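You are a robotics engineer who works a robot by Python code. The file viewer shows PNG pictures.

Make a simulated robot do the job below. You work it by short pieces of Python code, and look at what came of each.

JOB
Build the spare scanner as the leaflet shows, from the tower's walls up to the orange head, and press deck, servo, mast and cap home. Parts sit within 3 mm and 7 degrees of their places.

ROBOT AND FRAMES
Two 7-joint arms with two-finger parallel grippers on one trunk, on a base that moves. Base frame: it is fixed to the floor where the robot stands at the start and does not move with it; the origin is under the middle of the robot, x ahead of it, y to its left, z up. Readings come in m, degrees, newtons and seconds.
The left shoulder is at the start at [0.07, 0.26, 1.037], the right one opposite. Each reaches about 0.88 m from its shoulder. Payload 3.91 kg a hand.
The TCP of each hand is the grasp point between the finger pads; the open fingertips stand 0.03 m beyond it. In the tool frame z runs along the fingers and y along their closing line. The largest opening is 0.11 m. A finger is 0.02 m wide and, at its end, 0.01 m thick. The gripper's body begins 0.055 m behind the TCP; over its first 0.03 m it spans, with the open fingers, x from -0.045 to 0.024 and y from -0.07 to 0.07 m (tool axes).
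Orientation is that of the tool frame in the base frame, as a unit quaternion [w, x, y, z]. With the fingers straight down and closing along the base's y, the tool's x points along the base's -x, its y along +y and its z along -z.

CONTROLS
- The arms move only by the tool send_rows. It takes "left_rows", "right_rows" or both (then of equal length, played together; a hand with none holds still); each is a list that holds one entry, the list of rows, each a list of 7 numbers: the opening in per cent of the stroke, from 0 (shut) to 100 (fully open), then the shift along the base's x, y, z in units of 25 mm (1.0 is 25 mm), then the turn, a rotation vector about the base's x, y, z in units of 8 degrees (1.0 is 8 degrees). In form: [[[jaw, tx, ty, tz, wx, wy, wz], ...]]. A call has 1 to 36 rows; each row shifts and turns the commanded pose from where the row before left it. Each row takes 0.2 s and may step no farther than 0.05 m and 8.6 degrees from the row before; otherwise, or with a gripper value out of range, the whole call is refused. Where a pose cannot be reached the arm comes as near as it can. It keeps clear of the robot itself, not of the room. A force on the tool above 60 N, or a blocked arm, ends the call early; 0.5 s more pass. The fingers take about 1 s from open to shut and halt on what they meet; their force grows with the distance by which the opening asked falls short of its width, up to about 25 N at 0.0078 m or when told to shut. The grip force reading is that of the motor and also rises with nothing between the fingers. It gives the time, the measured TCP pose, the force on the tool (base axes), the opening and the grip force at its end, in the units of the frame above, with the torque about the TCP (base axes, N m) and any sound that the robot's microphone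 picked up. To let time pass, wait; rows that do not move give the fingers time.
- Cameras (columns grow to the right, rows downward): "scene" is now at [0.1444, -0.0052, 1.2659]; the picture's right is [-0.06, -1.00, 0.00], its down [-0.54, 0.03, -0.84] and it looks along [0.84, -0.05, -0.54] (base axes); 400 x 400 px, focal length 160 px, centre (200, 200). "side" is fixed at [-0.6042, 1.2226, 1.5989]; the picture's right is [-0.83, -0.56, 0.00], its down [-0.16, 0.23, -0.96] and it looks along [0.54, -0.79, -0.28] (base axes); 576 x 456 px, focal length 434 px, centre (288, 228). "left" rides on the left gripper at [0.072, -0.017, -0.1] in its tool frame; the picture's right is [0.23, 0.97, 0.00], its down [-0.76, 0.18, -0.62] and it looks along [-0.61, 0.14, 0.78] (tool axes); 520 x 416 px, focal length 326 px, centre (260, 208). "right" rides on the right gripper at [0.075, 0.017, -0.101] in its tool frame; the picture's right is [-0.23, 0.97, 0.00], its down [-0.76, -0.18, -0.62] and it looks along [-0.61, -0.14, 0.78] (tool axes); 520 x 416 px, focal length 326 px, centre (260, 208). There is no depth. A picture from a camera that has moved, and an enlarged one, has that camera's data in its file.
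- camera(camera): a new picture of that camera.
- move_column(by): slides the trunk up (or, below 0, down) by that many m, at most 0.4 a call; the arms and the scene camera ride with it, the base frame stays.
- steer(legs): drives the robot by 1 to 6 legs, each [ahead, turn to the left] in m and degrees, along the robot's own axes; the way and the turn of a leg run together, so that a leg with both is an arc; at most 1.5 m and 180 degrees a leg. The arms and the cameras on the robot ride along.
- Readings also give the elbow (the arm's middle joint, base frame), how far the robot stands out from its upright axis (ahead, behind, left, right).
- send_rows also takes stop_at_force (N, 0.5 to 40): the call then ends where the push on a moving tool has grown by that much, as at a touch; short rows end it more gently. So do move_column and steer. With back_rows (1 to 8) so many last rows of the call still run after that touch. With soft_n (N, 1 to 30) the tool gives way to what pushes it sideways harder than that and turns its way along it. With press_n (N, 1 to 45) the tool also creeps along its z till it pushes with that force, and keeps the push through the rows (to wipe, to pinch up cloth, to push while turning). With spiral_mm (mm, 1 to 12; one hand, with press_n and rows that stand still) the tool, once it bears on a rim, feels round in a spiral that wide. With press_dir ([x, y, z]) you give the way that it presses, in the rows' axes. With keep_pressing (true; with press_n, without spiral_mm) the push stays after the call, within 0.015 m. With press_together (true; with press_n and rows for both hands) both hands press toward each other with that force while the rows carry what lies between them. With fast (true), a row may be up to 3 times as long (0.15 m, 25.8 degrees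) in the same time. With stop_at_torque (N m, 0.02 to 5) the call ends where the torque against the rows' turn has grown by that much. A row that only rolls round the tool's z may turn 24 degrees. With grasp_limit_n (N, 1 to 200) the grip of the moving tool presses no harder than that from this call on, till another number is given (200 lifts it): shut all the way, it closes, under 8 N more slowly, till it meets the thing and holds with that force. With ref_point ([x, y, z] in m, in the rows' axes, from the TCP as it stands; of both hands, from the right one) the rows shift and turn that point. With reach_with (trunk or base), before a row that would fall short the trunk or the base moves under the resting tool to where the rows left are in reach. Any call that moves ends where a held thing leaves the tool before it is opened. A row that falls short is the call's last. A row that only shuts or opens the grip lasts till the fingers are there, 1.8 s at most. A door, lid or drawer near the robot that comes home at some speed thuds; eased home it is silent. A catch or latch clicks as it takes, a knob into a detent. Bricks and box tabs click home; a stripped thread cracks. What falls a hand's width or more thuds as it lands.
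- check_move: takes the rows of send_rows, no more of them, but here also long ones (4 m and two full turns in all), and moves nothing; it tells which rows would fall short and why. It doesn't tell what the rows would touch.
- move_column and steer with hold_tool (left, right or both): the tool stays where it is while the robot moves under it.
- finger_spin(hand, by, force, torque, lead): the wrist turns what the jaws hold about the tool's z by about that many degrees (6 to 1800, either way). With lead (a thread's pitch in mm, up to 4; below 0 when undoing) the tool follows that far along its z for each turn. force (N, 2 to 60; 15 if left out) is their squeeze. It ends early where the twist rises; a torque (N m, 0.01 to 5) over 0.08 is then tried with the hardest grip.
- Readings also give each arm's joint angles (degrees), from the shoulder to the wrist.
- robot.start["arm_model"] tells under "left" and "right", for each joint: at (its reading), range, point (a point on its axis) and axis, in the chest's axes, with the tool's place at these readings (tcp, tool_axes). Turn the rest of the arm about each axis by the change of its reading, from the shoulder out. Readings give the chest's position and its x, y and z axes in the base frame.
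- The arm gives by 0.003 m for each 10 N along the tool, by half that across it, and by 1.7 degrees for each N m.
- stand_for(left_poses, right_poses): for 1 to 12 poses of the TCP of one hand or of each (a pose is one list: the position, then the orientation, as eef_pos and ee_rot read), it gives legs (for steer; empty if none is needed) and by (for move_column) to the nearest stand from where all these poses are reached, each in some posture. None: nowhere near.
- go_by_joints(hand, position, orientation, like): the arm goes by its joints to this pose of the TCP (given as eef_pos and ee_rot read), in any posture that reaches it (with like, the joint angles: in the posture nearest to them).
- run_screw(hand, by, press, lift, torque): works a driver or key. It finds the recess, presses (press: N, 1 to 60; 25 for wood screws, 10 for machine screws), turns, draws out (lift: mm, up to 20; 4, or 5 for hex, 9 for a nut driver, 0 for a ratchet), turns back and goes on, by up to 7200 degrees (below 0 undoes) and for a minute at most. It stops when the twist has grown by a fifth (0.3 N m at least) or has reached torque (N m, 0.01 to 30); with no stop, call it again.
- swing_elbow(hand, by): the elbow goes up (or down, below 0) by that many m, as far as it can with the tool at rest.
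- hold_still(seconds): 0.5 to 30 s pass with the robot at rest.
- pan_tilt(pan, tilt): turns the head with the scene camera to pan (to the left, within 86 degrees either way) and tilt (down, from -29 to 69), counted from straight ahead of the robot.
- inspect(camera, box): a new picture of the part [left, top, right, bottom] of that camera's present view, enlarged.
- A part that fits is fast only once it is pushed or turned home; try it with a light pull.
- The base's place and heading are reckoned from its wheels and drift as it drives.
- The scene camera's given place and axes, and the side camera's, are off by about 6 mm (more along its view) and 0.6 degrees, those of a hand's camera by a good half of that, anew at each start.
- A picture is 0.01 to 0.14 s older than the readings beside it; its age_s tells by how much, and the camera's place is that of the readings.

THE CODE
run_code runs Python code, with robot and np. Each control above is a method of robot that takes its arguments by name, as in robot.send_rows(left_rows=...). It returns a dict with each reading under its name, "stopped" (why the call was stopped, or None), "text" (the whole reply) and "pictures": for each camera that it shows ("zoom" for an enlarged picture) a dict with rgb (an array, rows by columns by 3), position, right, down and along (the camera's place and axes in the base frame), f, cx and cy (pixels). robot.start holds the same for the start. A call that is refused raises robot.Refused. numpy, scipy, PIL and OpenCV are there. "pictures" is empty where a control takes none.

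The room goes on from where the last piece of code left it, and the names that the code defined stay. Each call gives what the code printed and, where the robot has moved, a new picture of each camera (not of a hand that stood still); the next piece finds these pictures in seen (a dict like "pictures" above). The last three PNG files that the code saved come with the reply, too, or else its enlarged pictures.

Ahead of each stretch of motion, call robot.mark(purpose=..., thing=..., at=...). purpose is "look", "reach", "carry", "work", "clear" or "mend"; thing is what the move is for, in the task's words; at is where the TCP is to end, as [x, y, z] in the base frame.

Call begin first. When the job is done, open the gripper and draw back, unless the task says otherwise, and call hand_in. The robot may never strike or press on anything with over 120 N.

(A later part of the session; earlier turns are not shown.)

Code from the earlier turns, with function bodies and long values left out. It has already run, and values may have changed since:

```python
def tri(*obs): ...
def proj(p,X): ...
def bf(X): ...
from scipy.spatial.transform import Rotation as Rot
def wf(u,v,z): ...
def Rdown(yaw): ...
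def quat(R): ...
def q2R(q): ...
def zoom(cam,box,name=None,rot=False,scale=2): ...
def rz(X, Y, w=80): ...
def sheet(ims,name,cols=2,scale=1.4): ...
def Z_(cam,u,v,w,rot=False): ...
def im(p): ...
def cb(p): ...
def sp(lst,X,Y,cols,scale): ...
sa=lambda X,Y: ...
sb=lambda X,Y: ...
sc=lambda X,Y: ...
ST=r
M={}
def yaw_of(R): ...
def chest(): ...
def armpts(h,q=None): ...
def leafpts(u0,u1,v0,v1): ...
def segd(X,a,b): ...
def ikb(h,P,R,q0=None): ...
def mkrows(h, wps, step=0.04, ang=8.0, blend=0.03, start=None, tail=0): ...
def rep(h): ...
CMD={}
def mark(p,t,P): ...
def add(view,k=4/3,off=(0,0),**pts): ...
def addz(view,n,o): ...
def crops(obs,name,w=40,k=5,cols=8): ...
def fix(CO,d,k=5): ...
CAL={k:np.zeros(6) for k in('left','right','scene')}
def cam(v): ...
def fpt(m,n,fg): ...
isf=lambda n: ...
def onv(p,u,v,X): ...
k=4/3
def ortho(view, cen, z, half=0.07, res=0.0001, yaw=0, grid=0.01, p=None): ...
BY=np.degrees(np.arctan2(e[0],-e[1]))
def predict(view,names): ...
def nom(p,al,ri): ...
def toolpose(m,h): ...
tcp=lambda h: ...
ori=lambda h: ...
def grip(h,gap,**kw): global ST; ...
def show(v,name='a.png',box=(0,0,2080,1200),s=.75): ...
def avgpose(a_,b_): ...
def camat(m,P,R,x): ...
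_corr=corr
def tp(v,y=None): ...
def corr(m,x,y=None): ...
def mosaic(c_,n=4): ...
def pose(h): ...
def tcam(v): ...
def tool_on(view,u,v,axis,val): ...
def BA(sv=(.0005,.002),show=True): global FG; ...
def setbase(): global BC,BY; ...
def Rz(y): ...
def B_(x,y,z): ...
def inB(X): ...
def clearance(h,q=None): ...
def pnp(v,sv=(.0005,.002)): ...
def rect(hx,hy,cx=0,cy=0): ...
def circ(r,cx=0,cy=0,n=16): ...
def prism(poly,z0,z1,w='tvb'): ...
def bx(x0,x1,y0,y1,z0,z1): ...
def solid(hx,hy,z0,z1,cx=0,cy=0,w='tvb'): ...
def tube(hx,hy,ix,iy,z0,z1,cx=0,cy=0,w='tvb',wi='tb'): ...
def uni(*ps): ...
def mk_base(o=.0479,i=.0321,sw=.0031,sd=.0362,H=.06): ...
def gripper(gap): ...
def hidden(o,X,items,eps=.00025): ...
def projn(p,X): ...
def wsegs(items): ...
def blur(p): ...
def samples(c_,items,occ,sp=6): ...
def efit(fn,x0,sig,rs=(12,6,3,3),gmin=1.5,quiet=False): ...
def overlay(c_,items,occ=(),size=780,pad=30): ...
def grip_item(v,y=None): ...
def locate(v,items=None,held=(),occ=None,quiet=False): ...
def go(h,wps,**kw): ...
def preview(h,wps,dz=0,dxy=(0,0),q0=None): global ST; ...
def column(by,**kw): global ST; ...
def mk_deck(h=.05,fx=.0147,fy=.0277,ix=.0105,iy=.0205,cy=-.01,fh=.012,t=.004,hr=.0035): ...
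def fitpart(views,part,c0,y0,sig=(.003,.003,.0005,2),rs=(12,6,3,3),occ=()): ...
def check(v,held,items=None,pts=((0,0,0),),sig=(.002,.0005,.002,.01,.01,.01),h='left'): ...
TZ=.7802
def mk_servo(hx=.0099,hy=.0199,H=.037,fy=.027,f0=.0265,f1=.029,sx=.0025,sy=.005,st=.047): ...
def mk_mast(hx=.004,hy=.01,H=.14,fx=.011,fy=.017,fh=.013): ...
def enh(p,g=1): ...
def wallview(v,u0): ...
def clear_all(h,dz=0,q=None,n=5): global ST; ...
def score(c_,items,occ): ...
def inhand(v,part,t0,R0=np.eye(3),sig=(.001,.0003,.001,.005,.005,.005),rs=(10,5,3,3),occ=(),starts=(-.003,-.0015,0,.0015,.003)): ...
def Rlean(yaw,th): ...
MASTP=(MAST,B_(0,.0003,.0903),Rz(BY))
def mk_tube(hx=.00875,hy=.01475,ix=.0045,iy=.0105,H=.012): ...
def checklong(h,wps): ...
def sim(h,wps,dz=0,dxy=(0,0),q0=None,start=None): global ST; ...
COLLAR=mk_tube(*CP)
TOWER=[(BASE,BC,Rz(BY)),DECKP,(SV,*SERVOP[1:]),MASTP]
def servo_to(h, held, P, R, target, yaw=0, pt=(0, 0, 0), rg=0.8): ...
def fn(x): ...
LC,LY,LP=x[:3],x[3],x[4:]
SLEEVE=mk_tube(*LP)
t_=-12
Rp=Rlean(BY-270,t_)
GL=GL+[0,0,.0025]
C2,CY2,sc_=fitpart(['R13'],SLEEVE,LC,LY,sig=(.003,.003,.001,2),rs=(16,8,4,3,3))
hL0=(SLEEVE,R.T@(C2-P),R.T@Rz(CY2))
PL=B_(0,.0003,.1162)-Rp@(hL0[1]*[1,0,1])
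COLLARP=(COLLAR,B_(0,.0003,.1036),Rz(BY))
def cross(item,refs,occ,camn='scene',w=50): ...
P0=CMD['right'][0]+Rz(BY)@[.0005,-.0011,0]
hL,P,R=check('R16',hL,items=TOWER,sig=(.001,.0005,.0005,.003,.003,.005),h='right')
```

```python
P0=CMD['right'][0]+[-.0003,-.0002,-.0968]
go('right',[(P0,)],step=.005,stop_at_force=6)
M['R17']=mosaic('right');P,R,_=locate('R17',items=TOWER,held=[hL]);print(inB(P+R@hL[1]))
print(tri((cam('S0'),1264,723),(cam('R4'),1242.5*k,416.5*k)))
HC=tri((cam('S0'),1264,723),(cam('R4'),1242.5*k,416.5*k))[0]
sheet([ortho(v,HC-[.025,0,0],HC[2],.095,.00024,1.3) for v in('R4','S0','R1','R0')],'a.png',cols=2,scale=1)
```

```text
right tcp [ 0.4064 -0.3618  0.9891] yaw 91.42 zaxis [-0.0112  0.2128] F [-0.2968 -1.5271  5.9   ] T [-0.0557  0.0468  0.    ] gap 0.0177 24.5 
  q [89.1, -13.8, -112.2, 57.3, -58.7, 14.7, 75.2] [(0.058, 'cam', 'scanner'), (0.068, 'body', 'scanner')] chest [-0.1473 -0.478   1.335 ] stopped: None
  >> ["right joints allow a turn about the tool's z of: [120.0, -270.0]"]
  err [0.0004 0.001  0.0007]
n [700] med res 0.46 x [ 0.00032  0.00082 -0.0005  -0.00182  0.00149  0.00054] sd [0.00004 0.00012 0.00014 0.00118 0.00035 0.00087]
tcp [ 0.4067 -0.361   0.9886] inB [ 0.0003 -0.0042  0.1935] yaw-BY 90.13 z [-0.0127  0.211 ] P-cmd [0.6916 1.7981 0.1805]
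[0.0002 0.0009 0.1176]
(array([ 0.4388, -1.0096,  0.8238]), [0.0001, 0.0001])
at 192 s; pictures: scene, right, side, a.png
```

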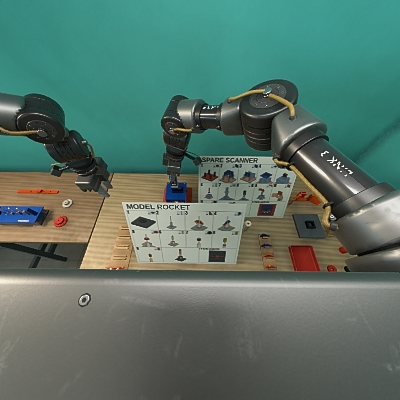

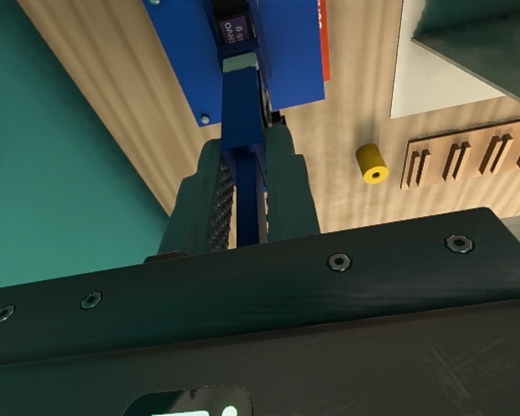

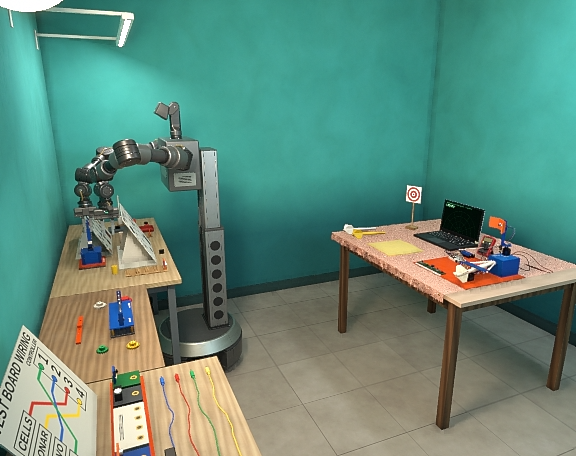

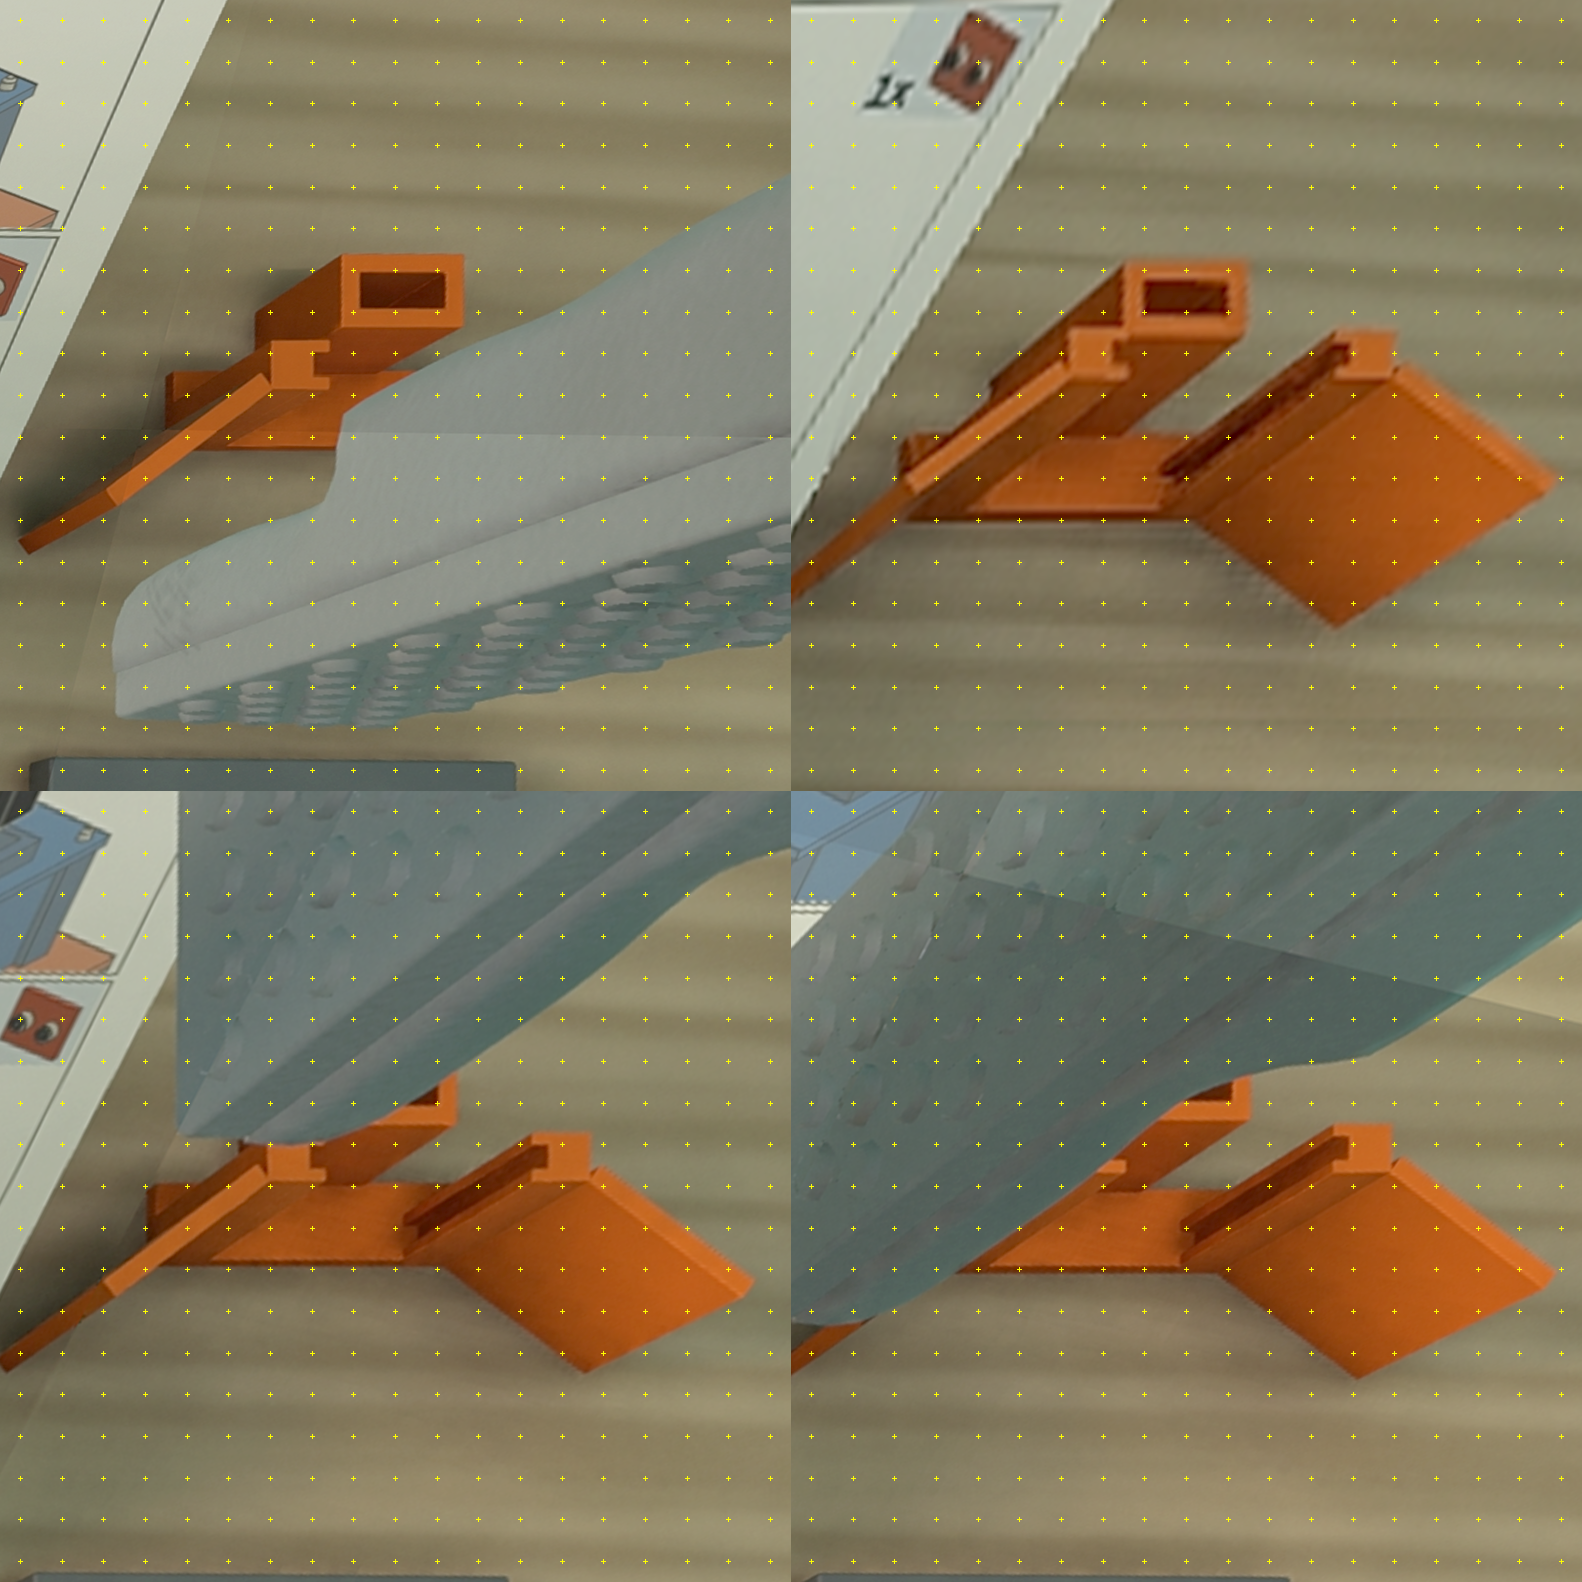

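```python
SLEEVEP=(SLEEVE,B_(0,.0003,.1165),Rz(BY));TOWER.append(SLEEVEP)
def mk_head(hx=.0087,hy=.0147,ix=.0043,iy=.0104,H=.0435,PH=.0435,x0=-.0121,x1=-.0236,s0=-.0148,s1=-.0209,yo=.0316,yi=.0176,ys=.0215,ft=.004):
    ps=[tube(hx,hy,ix,iy,0,H),dict(s=[[(x1,yi,ft),(x1,-yi,ft)],[(x1,yo,0),(x1,-yo,0)]],b=[bx(x1,-hx,-yo,yo,0,ft)])]
    for s in(1,-1):
        poly=[(x0,yo),(x0,yi),(s0,yi),(s0,ys),(s1,ys),(s1,yi),(x1,yi),(x1,yo)]
        ps.append(dict(s=prism([(x,s*y) for x,y in poly],ft,PH,'t')+prism([(x0,s*yo),(x0,s*yi),(x1,s*yi)],ft,PH,'v'),b=[bx(x0,x1,s*yi,s*yo,0,PH)]+[bx(-.0215-.0285*t-.002,-.0215-.0285*t+.002,s*(.033+.037*t)-.002,s*(.033+.037*t)+.002,0,PH) for t in np.linspace(0,1,14)]))
    return uni(*ps)
HEAD=mk_head();HC,HY,sc_=fitpart(['R4'],HEAD,[HC[0],HC[1]-.0017,TZ],1.3,sig=(.002,.002,.0003,2),rs=(5,3,3))
Rg=Rlean(HY-180,25);Rp=Rlean(BY-180,25);GH=HC+Rz(HY)@[.0095,0,.0435-.014]-Rg[:,2]*.03;PH_=B_(.0095,.0003,.1782+.0295)-Rp[:,2]*.03
P1=CMD['right'][0]
wp=[(P1+[0,-.012,.06],None,.04),(P1+[-.003,-.03,.105],),((.37,-.62,1.12),Rlean(-225,8),.046),((.39,-.93,1.06),Rlean(-185,22)),(GH+[0,0,.13],Rg),(GH+[0,0,.04],)]
back=[(GH,),(GH+[0,0,.12],),((.385,-.97,1.1),),((.37,-.62,1.14),),(PH_+[-.005,-.04,.115],Rp),(PH_+[0,0,.09],),(PH_,),(PH_+[-.01,0,.08],)]
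checklong('right',wp+back);sim('right',wp+back)
```

```text
n [133] med res 0.24 x [ 0.43906 -1.01079  0.78018  1.35875] sd [0.00015 0.00022 0.0003  0.31834]
18 every row is in reach
[ 0.406 -0.375  1.048] 91 0.0 [  95  -10 -108   64  -63   16   78] (0.069, 'body', 'scanner')
[ 0.403 -0.393  1.093] 91 0.0 [ 100   -6 -105   70  -66   17   80] (0.091, 'body', 'scanner')
[ 0.37 -0.62  1.12] 135 0.0 [ 113   15 -116  107  -71   10   44] (0.107, 'body', 'scanner')
[ 0.39 -0.93  1.06] 175 0.0 [ 115   62 -132  109  -53  -12  -41] (0.1, 'body', 'scanner')
[ 0.436 -1.011  0.967] -179 0.0 [  99   61 -135   85  -30   -3  -65] (0.054, 'body', 'scanner')
[ 0.436 -1.011  0.877] -179 0.0 [  84   55 -135   74  -18   -2  -64] (0.062, 'body', 'scanner')
[ 0.436 -1.011  0.837] -179 0.0 [  77   52 -134   68  -13   -1  -64] (0.062, 'body', 'scanner')
[ 0.436 -1.011  0.957] -179 0.0 [  97   60 -135   84  -29   -3  -65] (0.062, 'body', 'scanner')
[ 0.385 -0.97   1.1  ] -179 0.0 [ 122   70 -132  108  -55   -8  -56] (0.065, 'body', 'scanner')
[ 0.37 -0.62  1.14] -179 0.0 [ 118   18 -120  123  -64  -12   10] (0.138, 'body', 'rocket')
[ 0.398 -0.397  1.145] -179 0.0 [ 115  -14 -114   88  -66    1   11] (0.145, 'cam', 'wall')
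[ 0.403 -0.357  1.12 ] -179 0.0 [ 112  -21 -117   78  -64    2    9] (0.139, 'cam', 'wall')
[ 0.403 -0.357  1.03 ] -179 0.0 [ 100  -22 -120   73  -62   -7    7] (0.091, 'body', 'scanner')
[ 0.393 -0.357  1.11 ] -179 0.0 [ 109  -20 -114   79  -68   -1    9] (0.106, 'body', 'rocket')
at 192 s; pictures: scene, side
```

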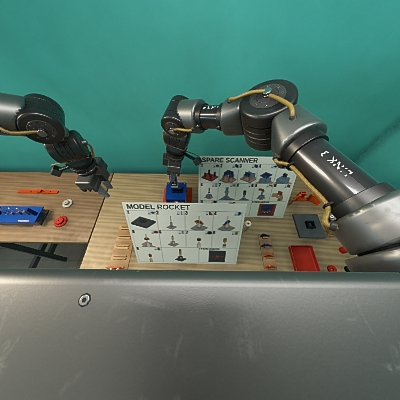

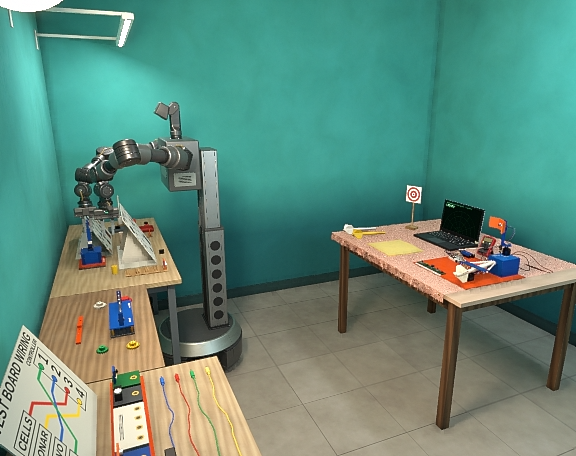

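```python
wp[3]=((.385,-.95,1.07),Rlean(-185,22))
mark('clear','blue sleeve',wp[1][0])
grip('right',.034)
CMD['right']=(CMD['right'][0]+[.0003,.0008,-.001],CMD['right'][1])
mark('reach','orange head',GH)
go('right',wp,blend=.02)
M['R18']=mosaic('right')
H2,HY2,sc_=fitpart(['R18'],HEAD,HC,HY,sig=(.003,.003,.001,2),rs=(16,8,4,3,3));print(H2-HC,HY2-HY,score(*sc_[0]))
sheet([overlay(*sc_[0],size=1100,pad=70)],'a.png',cols=1,scale=1)
```

```text
right tcp [ 0.4064 -0.3619  0.9892] yaw 91.37 zaxis [-0.0121  0.2125] F [0.1369 0.3336 0.7   ] T [ 0.0334 -0.0137  0.    ] gap 0.0345 0.0 
  q [89.2, -13.8, -112.1, 57.4, -58.9, 14.7, 75.3] [(0.058, 'cam', 'scanner'), (0.068, 'body', 'scanner')] chest [-0.1453 -0.4776  1.3356] stopped: None
  >> ["right joints allow a turn about the tool's z of: [120.0, -270.0]"]
right tcp [ 0.4344 -1.011   0.8777] yaw -178.67 zaxis [0.4214 0.0113] F [-0.2217 -0.0289 -0.9   ] T [0.0249 0.0168 0.    ] gap 0.044 0.1 
  q [78.6, 57.9, -122.9, 74.4, -23.8, -3.9, -70.2] [(0.063, 'body', 'scanner'), (0.083, 'flange', 'scanner')] chest [-0.1455 -0.478   1.336 ] stopped: None
  >> ["right joints allow a turn about the tool's z of: [270.0, -110.0]"]
  err [-0.0015 -0.0002  0.0008]
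n [229] med res 0.63 x [ 0.441   -1.00986  0.78062  2.41989] sd [0.00006 0.00013 0.00055 0.19482]
[0.0019 0.0009 0.0004] 1.0611408086843688 11.513152
at 199 s; pictures: scene, right, side, a.png
```

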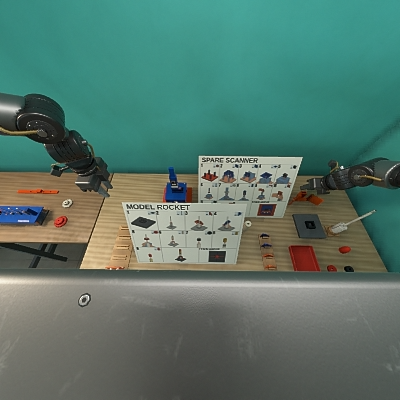

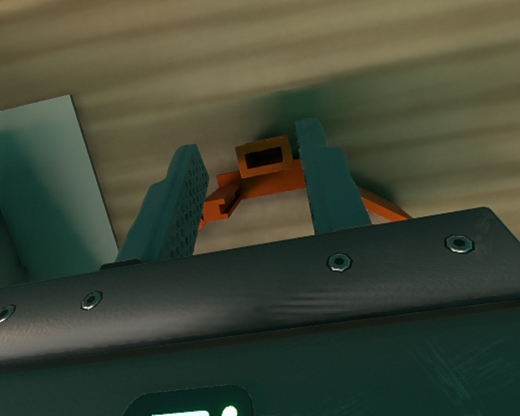

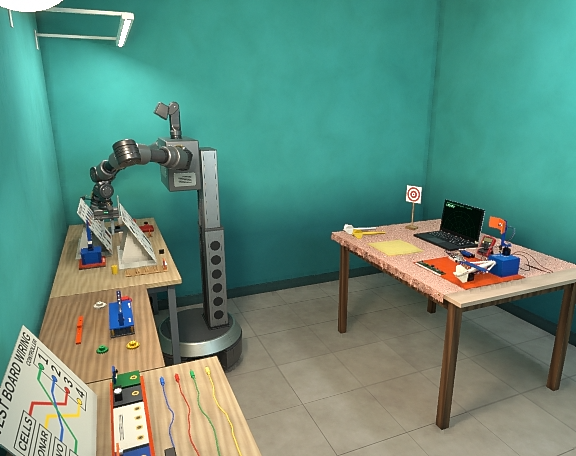

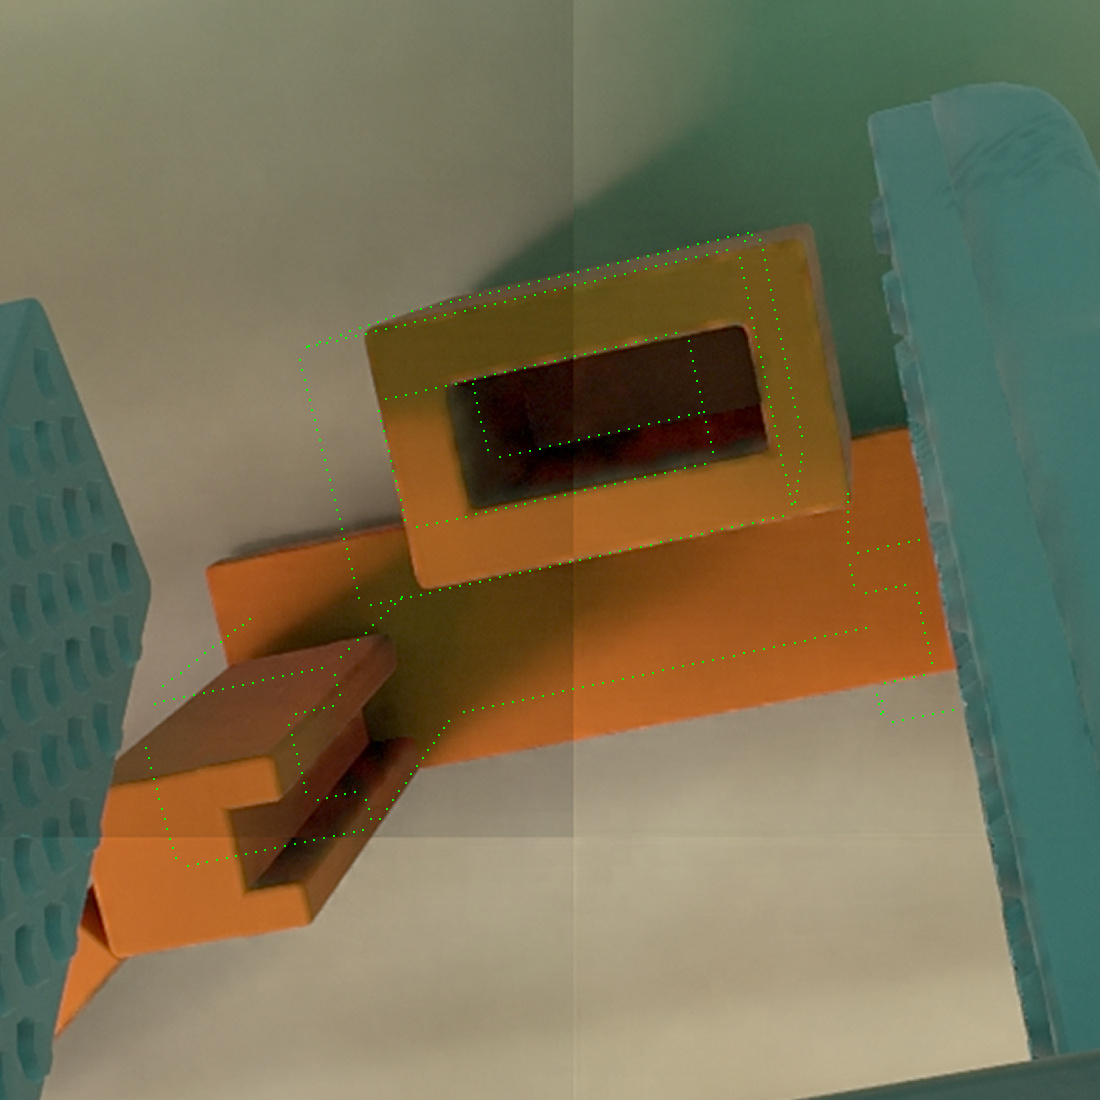

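```python
S_,I_,T_,uv=samples(*sc_[0],sp=5);lo=uv.min(0)-70;hi=uv.max(0)+70;w=max(hi-lo);lo=(lo+hi-w)/2
p18=lambda x,y:(cam('R18'),*(lo+np.array([x,y])*w/1100))
H0=np.array([0.4388,-1.0096,0.8238])
def p4(x,y,v='R4'): return (cam(v),*proj(cam(v),H0-[.025,0,0]+Rz(1.3)@[-(y-395.5)*.00024,-(x-395.5)*.00024,0]))
Q={}
for n,a_,b_ in[('sBL',(364,331),(341,254)),('sBR',(806,237),(464,254)),('sFL',(419,591),(341,327)),('sFR',(843,508),(464,327)),('p_x0_yi',(273,757),(329,341)),('p_x1_yi',(311,924),(329,389)),('p_x1_yo',(113,958),(271,389)),('p_s0_ys',(228,809),(313,352)),('p_s1_ys',(244,893),(313,377)),('floorBL',(206,570),(174,373))]:
    Q[n],e=tri(p18(*a_),p4(*b_));print(n,Q[n],e)
c_=np.mean([Q[n] for n in('sBL','sBR','sFL','sFR')],0);print(c_)
for n in Q: print(n,Rz(1.4).T@(Q[n]-c_))
```

```text
sBL [ 0.4494 -0.9984  0.8191] [0.0, 0.0]
sBR [ 0.4501 -1.0284  0.8189] [0.0, 0.0]
sFL [ 0.4316 -0.9987  0.8194] [0.0, 0.0]
sFR [ 0.4322 -1.0281  0.8199] [0.0001, 0.0001]
p_x0_yi [ 0.4239 -0.9892  0.8311] [0.0, 0.0]
p_x1_yi [ 0.4125 -0.9894  0.8313] [0.0, 0.0]
p_x1_yo [ 0.4123 -0.9757  0.8313] [0.0001, 0.0001]
p_s0_ys [ 0.4211 -0.9855  0.8312] [0.0001, 0.0001]
p_s1_ys [ 0.4153 -0.9854  0.8314] [0.0001, 0.0001]
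floorBL [ 0.4317 -0.9754  0.7841] [0.0002, 0.0002]
[ 0.4408 -1.0134  0.8193]
sBL [ 0.0089  0.0148 -0.0002]
sBR [ 0.0089 -0.0152 -0.0004]
sFL [-0.0089  0.0149  0.0001]
sFR [-0.009  -0.0145  0.0006]
p_x0_yi [-0.0163  0.0246  0.0118]
p_x1_yi [-0.0277  0.0247  0.0119]
p_x1_yo [-0.0276  0.0384  0.0119]
p_s0_ys [-0.019   0.0284  0.0119]
p_s1_ys [-0.0248  0.0286  0.012 ]
floorBL [-0.0082  0.0382 -0.0352]
at 199 s; pictures: none, as the robot has not moved
```

```python
def mk_head(hx=.0089,hy=.0149,ix=.0043,iy=.0104,H=.039,PH=.051,x0=-.0163,x1=-.0277,s0=-.019,s1=-.025,yo=.0384,yi=.0246,ys=.0285,ft=.004):
    ps=[tube(hx,hy,ix,iy,0,H),dict(s=[[(x1,yi,ft),(x1,-yi,ft)],[(x1,yo,0),(x1,-yo,0)],[(-.0085,yo,ft),(-.0085,hy,ft)],[(-.0085,-yo,ft),(-.0085,-hy,ft)]],b=[bx(x1,-hx,-yo,yo,0,ft)])]
    for s in(1,-1):
        poly=[(x0,yo),(x0,yi),(s0,yi),(s0,ys),(s1,ys),(s1,yi),(x1,yi),(x1,yo)]
        ps.append(dict(s=prism([(x,s*y) for x,y in poly],ft,PH,'t')+prism([(x0,s*yo),(x0,s*yi),(x1,s*yi)],ft,PH,'v'),b=[bx(x0,x1,s*yi,s*yo,0,PH)]+[bx(-.0265-.0275*t-.002,-.0265-.0275*t+.002,s*(.041+.036*t)-.002,s*(.041+.036*t)+.002,0,PH) for t in np.linspace(0,1,14)]))
    return uni(*ps)
def fn(x): return [(cam(v),[(mk_head(*x[4:]),x[:3],Rz(x[3]))],[grip_item(v)]) for v in('R18','R4')]
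x=efit(fn,[*c_[:2],TZ,1.4,.0089,.0149,.0043,.0104,.039,.051,-.0163,-.0277,-.019,-.025,.0384,.0246,.0285,.004],[.001,.001,.0003,1]+[.0003]*14,rs=(5,3,3));HC,HY,HP=x[:3],x[3],x[4:];HEAD=mk_head(*HP);o1=overlay(*fn(x)[0])
Rg=Rlean(HY-180,25);GH=HC+Rz(HY)@[.0108,0,.0265]-Rg[:,2]*.03
CMD['right']=(tp('R18')[0],CMD['right'][1])
go('right',[(GH+[0,0,.03],Rg,.04),(GH,)],step=.008,blend=0,stop_at_force=4)
M['R19']=mosaic('right');C2,CY2,sc_=fitpart(['R19'],HEAD,HC,HY,sig=(.003,.003,.001,2),rs=(14,8,4,3,3));P,R=tp('R19');hH0=(HEAD,R.T@(C2-P),R.T@Rz(CY2));print(hH0[1],score(*sc_[0]),Rz(CY2).T@(P+R[:,2]*.03-C2))
sheet([o1,overlay(*sc_[0])],'a.png',scale=1)
```

```text
n [401, 151] med res 0.25 x [ 0.44083 -1.01349  0.78018  1.30447  0.009    0.01497  0.00429  0.01033
  0.03906  0.05111 -0.01628 -0.02772 -0.01914 -0.02491  0.03835  0.02478
  0.02855  0.00393] sd [0.00003 0.00004 0.00018 0.10933 0.00003 0.00004 0.00004 0.00008 0.0002
 0.00021 0.00009 0.00007 0.00014 0.00014 0.00017 0.00011 0.00013 0.00026]
right tcp [ 0.4403 -1.0145  0.8329] yaw -178.68 zaxis [0.4208 0.0111] F [-0.6382  0.052   0.3   ] T [-0.0166 -0.0112  0.    ] gap 0.041 0.0 
  q [71.5, 53.2, -122.1, 65.1, -18.7, -0.6, -70.4] [(0.067, 'body', 'scanner'), (0.082, 'j6', 'scanner')] chest [-0.1454 -0.4781  1.336 ] stopped: None
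  >> ["right joints allow a turn about the tool's z of: [360.0, -110.0]"]
  err [ 0.0013 -0.001  -0.001 ]
n [431] med res 0.24 x [ 0.44084 -1.01401  0.78037  1.311  ] sd [0.00003 0.00004 0.00017 0.07823]
[-0.0216 -0.0004  0.0479] 21.6076 [ 0.0121 -0.0004  0.0253]
at 201 s; pictures: scene, right, side, a.png
```

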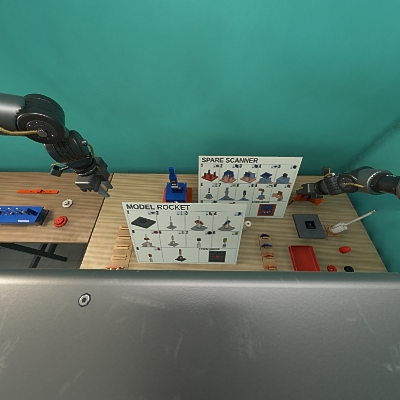

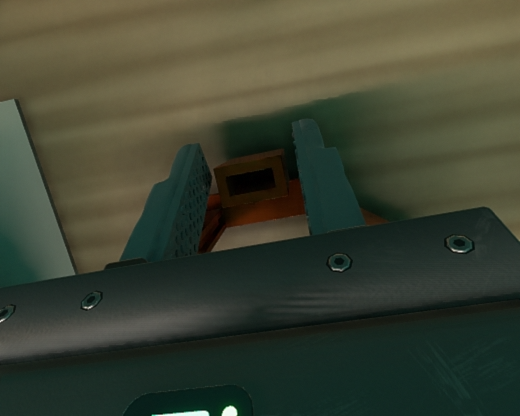

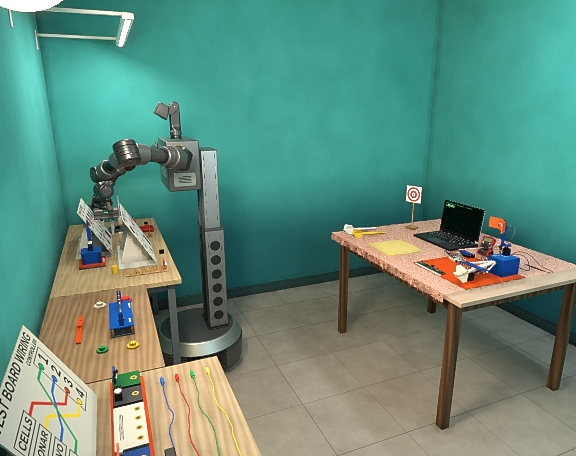

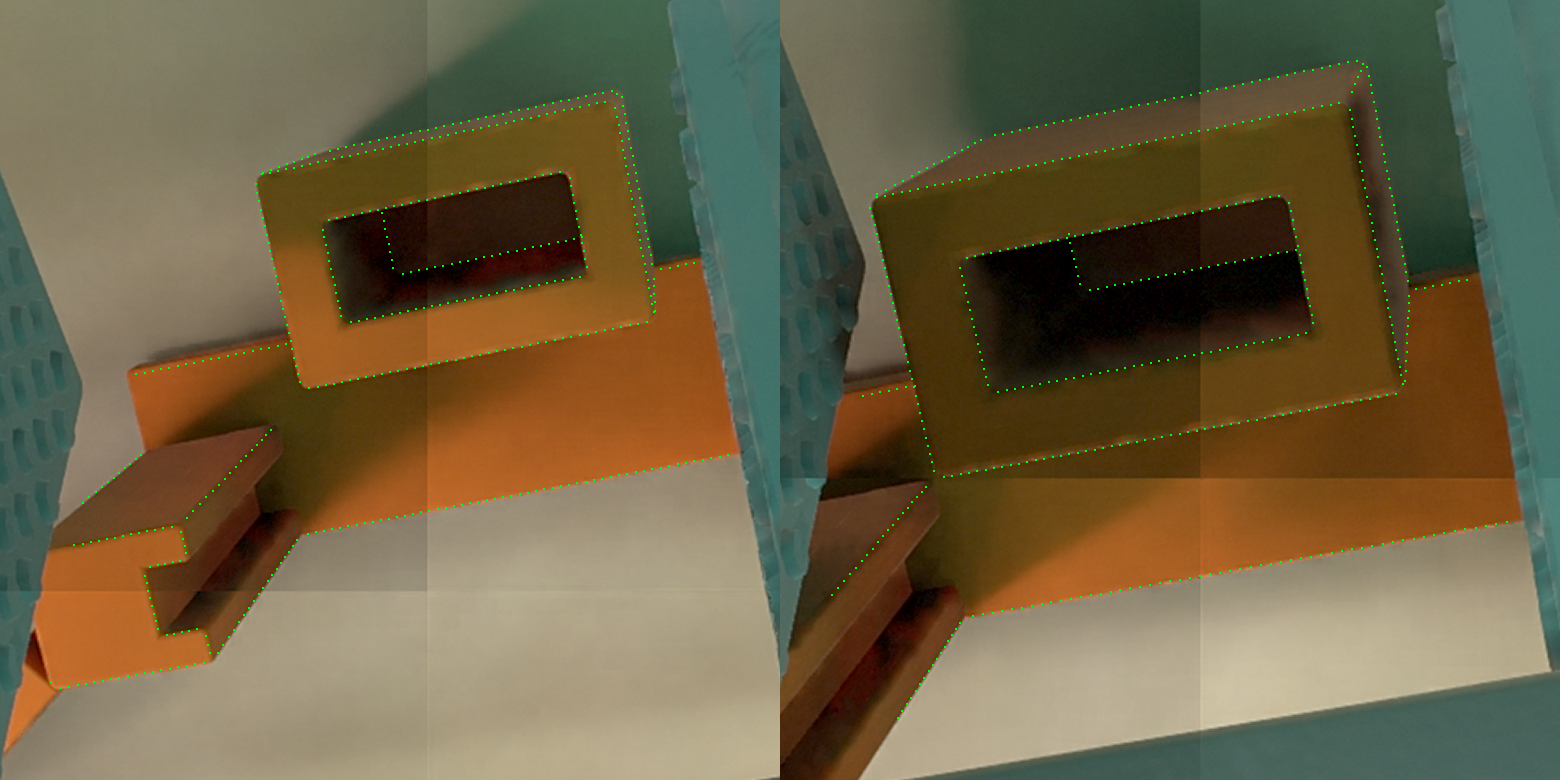

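```python
grip('right',0)
assert .027<ST['right_finger_gap']<.031
PH_=B_(0,.0003,.1782)-Rp@(hH0[1]*[1,0,1])
mark('carry','orange head',PH_)
go('right',[(GH+[0,0,.1],)],step=.03)
M['R20']=mosaic('right');hH,it=inhand('R20',HEAD,hH0[1]*[1,0,1],hH0[2],sig=(.001,.0005,.001,.005,.02,.005));s_=score(*it);print(s_)
if s_>17 and np.linalg.norm(hH[1]-hH0[1])<.003:
    go('right',[((.425,-1.005,1.02),),((.385,-.96,1.11),),((.37,-.62,1.145),),(PH_+[-.005,-.04,.11],Rp),(PH_+[0,0,.092],),(PH_+[0,0,.076],)],step=.035,blend=.02)
    go('right',[(PH_+[0,0,.061],)],step=.006)
    hH,P,R=check('R21',hH,items=TOWER,sig=(.001,.0005,.0005,.005,.01,.005),h='right')
else: overlay(*it).save('a.png')
```

```text
right tcp [ 0.4406 -1.0145  0.8328] yaw -178.68 zaxis [0.4207 0.011 ] F [ 0.3625 -0.3586  0.2   ] T [-0.0112  0.0166 -0.02  ] gap 0.029 25.2 
  q [71.5, 53.1, -122.1, 65.0, -18.8, -0.6, -70.4] [(0.067, 'body', 'scanner'), (0.082, 'j6', 'scanner')] chest [-0.1454 -0.478   1.336 ] stopped: None
  >> ["right joints allow a turn about the tool's z of: [360.0, -110.0]"]
right tcp [ 0.4398 -1.014   0.9335] yaw -178.71 zaxis [0.4211 0.0095] F [ 0.5244  0.4743 -0.3   ] T [-0.0166 -0.0112 -0.01  ] gap 0.0289 24.5 
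  q [85.6, 61.6, -120.3, 79.5, -32.5, -4.4, -70.9] [(0.066, 'body', 'scanner'), (0.093, 'flange', 'scanner')] chest [-0.1452 -0.4781  1.336 ] stopped: None
  >> ["right joints allow a turn about the tool's z of: [260.0, -110.0]"]
  err [ 0.0009 -0.0005 -0.0003]
in hand [-0.0221 -0.      0.0476] [-0.064   0.0244  0.0802] [6.9, 22.2, 22.3, 7.0, 7.6]
22.255188
right tcp [ 0.4051 -0.3559  1.1005] yaw -178.72 zaxis [0.4216 0.0113] F [ 0.3046  0.0849 -0.7   ] T [-0.0112  0.0166  0.04  ] gap 0.0289 25.3 
  q [105.7, -19.4, -111.9, 75.5, -69.4, -3.9, 5.6] [(0.135, 'cam', 'wall'), (0.137, 'body', 'rocket')] chest [-0.1443 -0.4776  1.3372] stopped: None
  >> ["right joints allow a turn about the tool's z of: [170.0, -60.0]"]
  err [-0.0005  0.0005 -0.0013]
right tcp [ 0.406  -0.3567  1.0868] yaw -178.70 zaxis [0.4199 0.0095] F [-1.0277  0.2718  0.1   ] T [ 0.0112 -0.0166  0.02  ] gap 0.0289 24.9 
  q [104.2, -19.6, -112.9, 75.1, -68.7, -5.0, 5.5] [(0.129, 'body', 'rocket'), (0.129, 'body', 'scanner')] chest [-0.1442 -0.4769  1.3372] stopped: None
  >> ["right joints allow a turn about the tool's z of: [170.0, -60.0]"]
  err [ 0.0004 -0.0002  0.    ]
in hand [-0.0221 -0.      0.0475] [-0.0635 -0.0109  0.0186] [8.2, 22.7, 22.7, 22.7, 8.2]
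n [519] med res 0.59 x [-0.00006  0.00107 -0.00032  0.00071 -0.00082  0.00065] sd [0.00009 0.00017 0.00029 0.00068 0.00048 0.001  ]
tcp [ 0.406  -0.3556  1.0865] inB [-0.0003  0.0011  0.2914] yaw-BY -179.98 z [0.4207 0.0104] P-cmd [ 0.3242  0.8396 -0.3153]
part inB [array([-0.0003,  0.0012,  0.239 ])] rot [-0.1072 -0.0014 -0.1472]
at 210 s; pictures: scene, right, side, a.png
```

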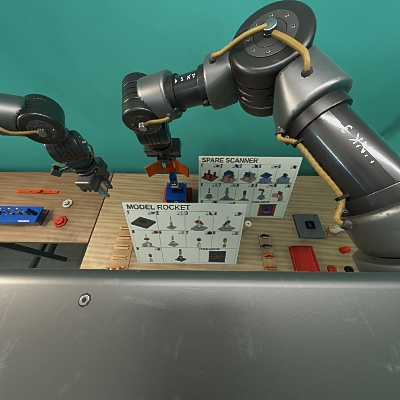

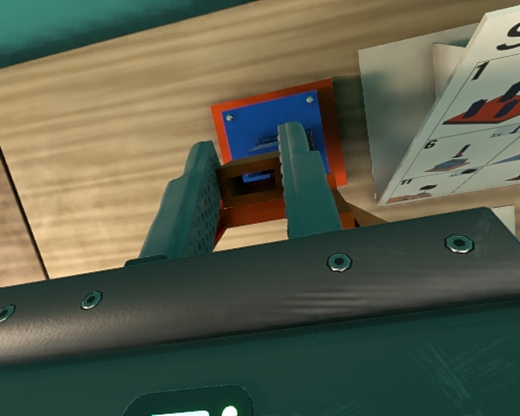

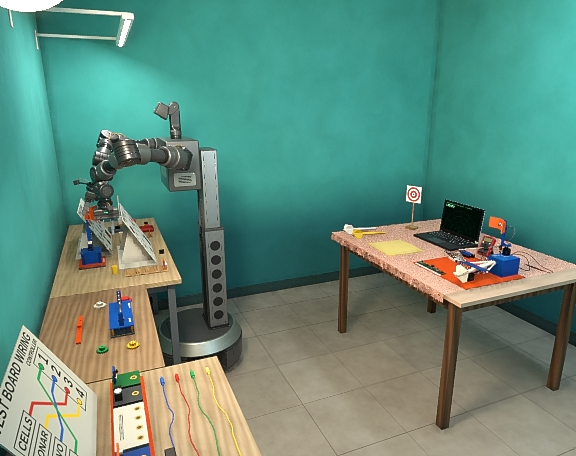

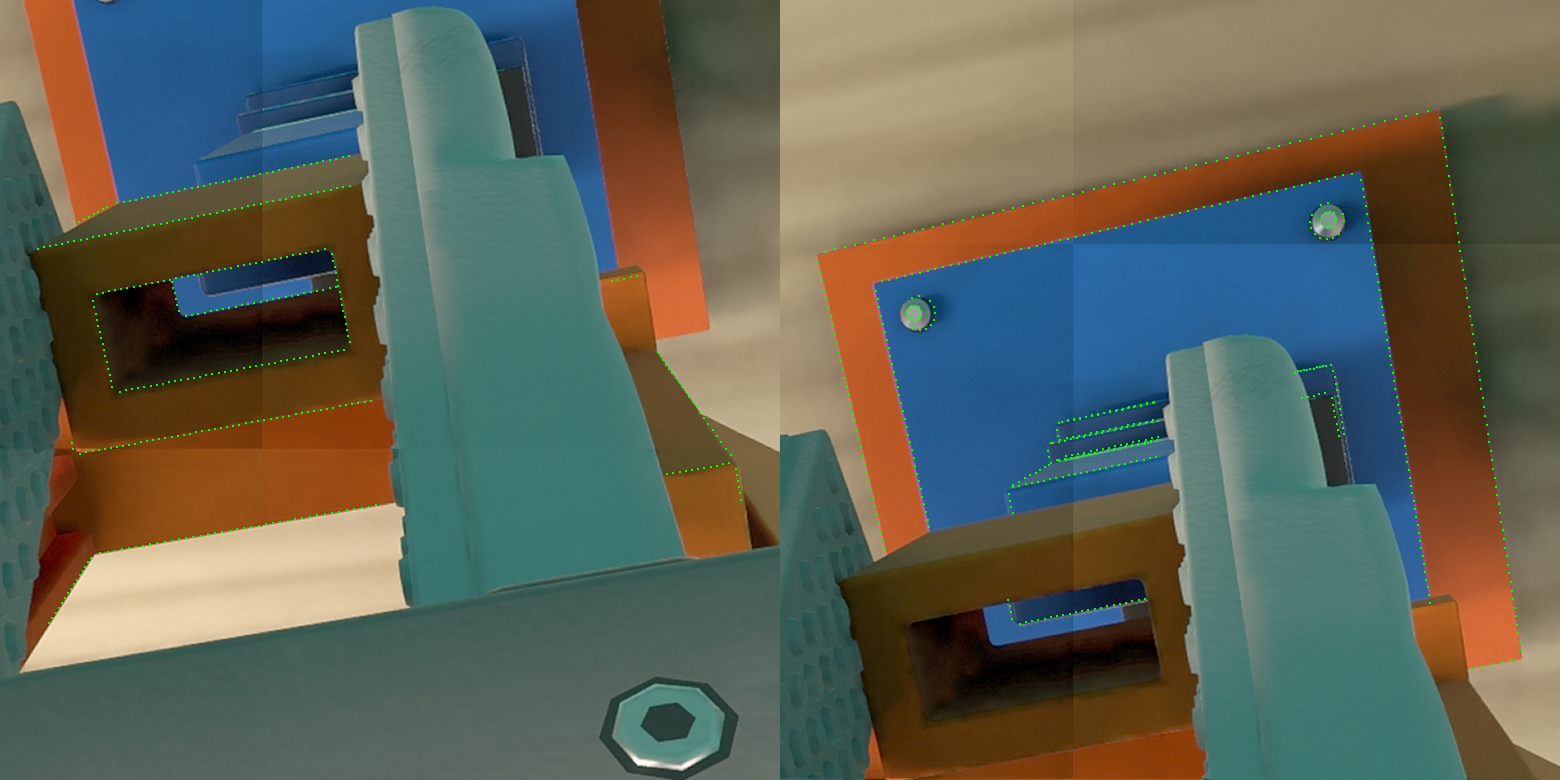

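```python
go('right',[servo_to('right',hH,P,R,(0,.0005,.2322),rg=.5)],step=.004,tail=1)
hH,P,R=check('R22',hH,items=TOWER,sig=(.001,.0005,.0005,.003,.005,.005),h='right')
d=inB(P+R@hH[1])-[0,.0004,0];print(d)
if np.abs(d[:2]).max()<.001:
    P0=CMD['right'][0]-Rz(BY)@[d[0]*.9,d[1]*.9,0]
    if np.abs(d[:2]).max()>.0002: go('right',[(P0,)],tail=1)
    go('right',[(P0+[0,0,-.02],)],step=.003,stop_at_force=5)
    hH,P,R=check('R23',hH,items=TOWER,sig=(.001,.0005,.0005,.003,.005,.005),h='right')
```

```text
right tcp [ 0.4066 -0.3576  1.0793] yaw -178.66 zaxis [0.4212 0.0108] F [ 0.1928  0.2507 -0.3   ] T [-0.0056  0.0083 -0.03  ] gap 0.0289 25.2 
  q [103.4, -19.6, -113.4, 74.9, -68.2, -5.6, 5.3] [(0.122, 'body', 'scanner'), (0.124, 'body', 'rocket')] chest [-0.145  -0.4771  1.3358] stopped: None
  >> ["right joints allow a turn about the tool's z of: [170.0, -60.0]"]
  err [ 0.0007 -0.0005 -0.0007]
in hand [-0.022  -0.      0.0475] [-0.0159  0.0269 -0.0163] [8.1, 22.9, 22.9, 22.9, 8.7]
n [525] med res 0.47 x [-0.0002   0.00165  0.00011  0.00038 -0.00009  0.00039] sd [0.00009 0.00018 0.00029 0.00074 0.00047 0.00098]
tcp [ 0.4064 -0.356   1.0794] inB [0.0002 0.0008 0.2843] yaw-BY -179.95 z [0.4213 0.0113] P-cmd [ 0.4725  1.1932 -0.5955]
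part inB [array([0.0002, 0.0008, 0.232 ])] rot [-0.0966 -0.0695 -0.0941]
[0.0002 0.0004 0.232 ]
right tcp [ 0.4067 -0.3573  1.0799] yaw -178.66 zaxis [0.421  0.0114] F [ 0.5264  0.1138 -0.4   ] T [ 0.0222  0.0029 -0.03  ] gap 0.0289 24.2 
  q [103.4, -19.5, -113.3, 75.0, -68.2, -5.6, 5.3] [(0.122, 'body', 'scanner'), (0.124, 'body', 'rocket')] chest [-0.145  -0.4771  1.3358] stopped: None
  >> ["right joints allow a turn about the tool's z of: [170.0, -60.0]"]
  err [ 0.0009  0.0003 -0.0001]
right tcp [ 0.4061 -0.3575  1.0602] yaw -178.66 zaxis [0.4204 0.0111] F [-1.1086 -0.1447  0.5   ] T [0.0386 0.0501 0.01  ] gap 0.0289 24.6 
  q [101.1, -19.8, -114.8, 74.3, -67.0, -7.2, 5.0] [(0.106, 'body', 'scanner'), (0.114, 'body', 'rocket')] chest [-0.1452 -0.4771  1.3358] stopped: None
  >> ["right joints allow a turn about the tool's z of: [170.0, -180.0]"]
  err [0.0004 0.     0.0002]
in hand [-0.022  -0.      0.0475] [-0.0027  0.0106 -0.0243] [6.9, 21.4, 21.4, 21.4, 7.3]
n [540] med res 0.47 x [ 0.00033  0.00063 -0.00069 -0.00005 -0.00089 -0.00005] sd [0.00009 0.00012 0.00029 0.00058 0.00051 0.00093]
tcp [ 0.4065 -0.3569  1.0595] inB [ 0.0002 -0.0002  0.2644] yaw-BY -179.97 z [0.4212 0.0111] P-cmd [ 0.6947  0.6358 -0.5145]
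part inB [array([ 0.0002, -0.0001,  0.2121])] rot [-0.1135 -0.0755 -0.0903]
at 213 s; pictures: scene, right, side, a.png
```

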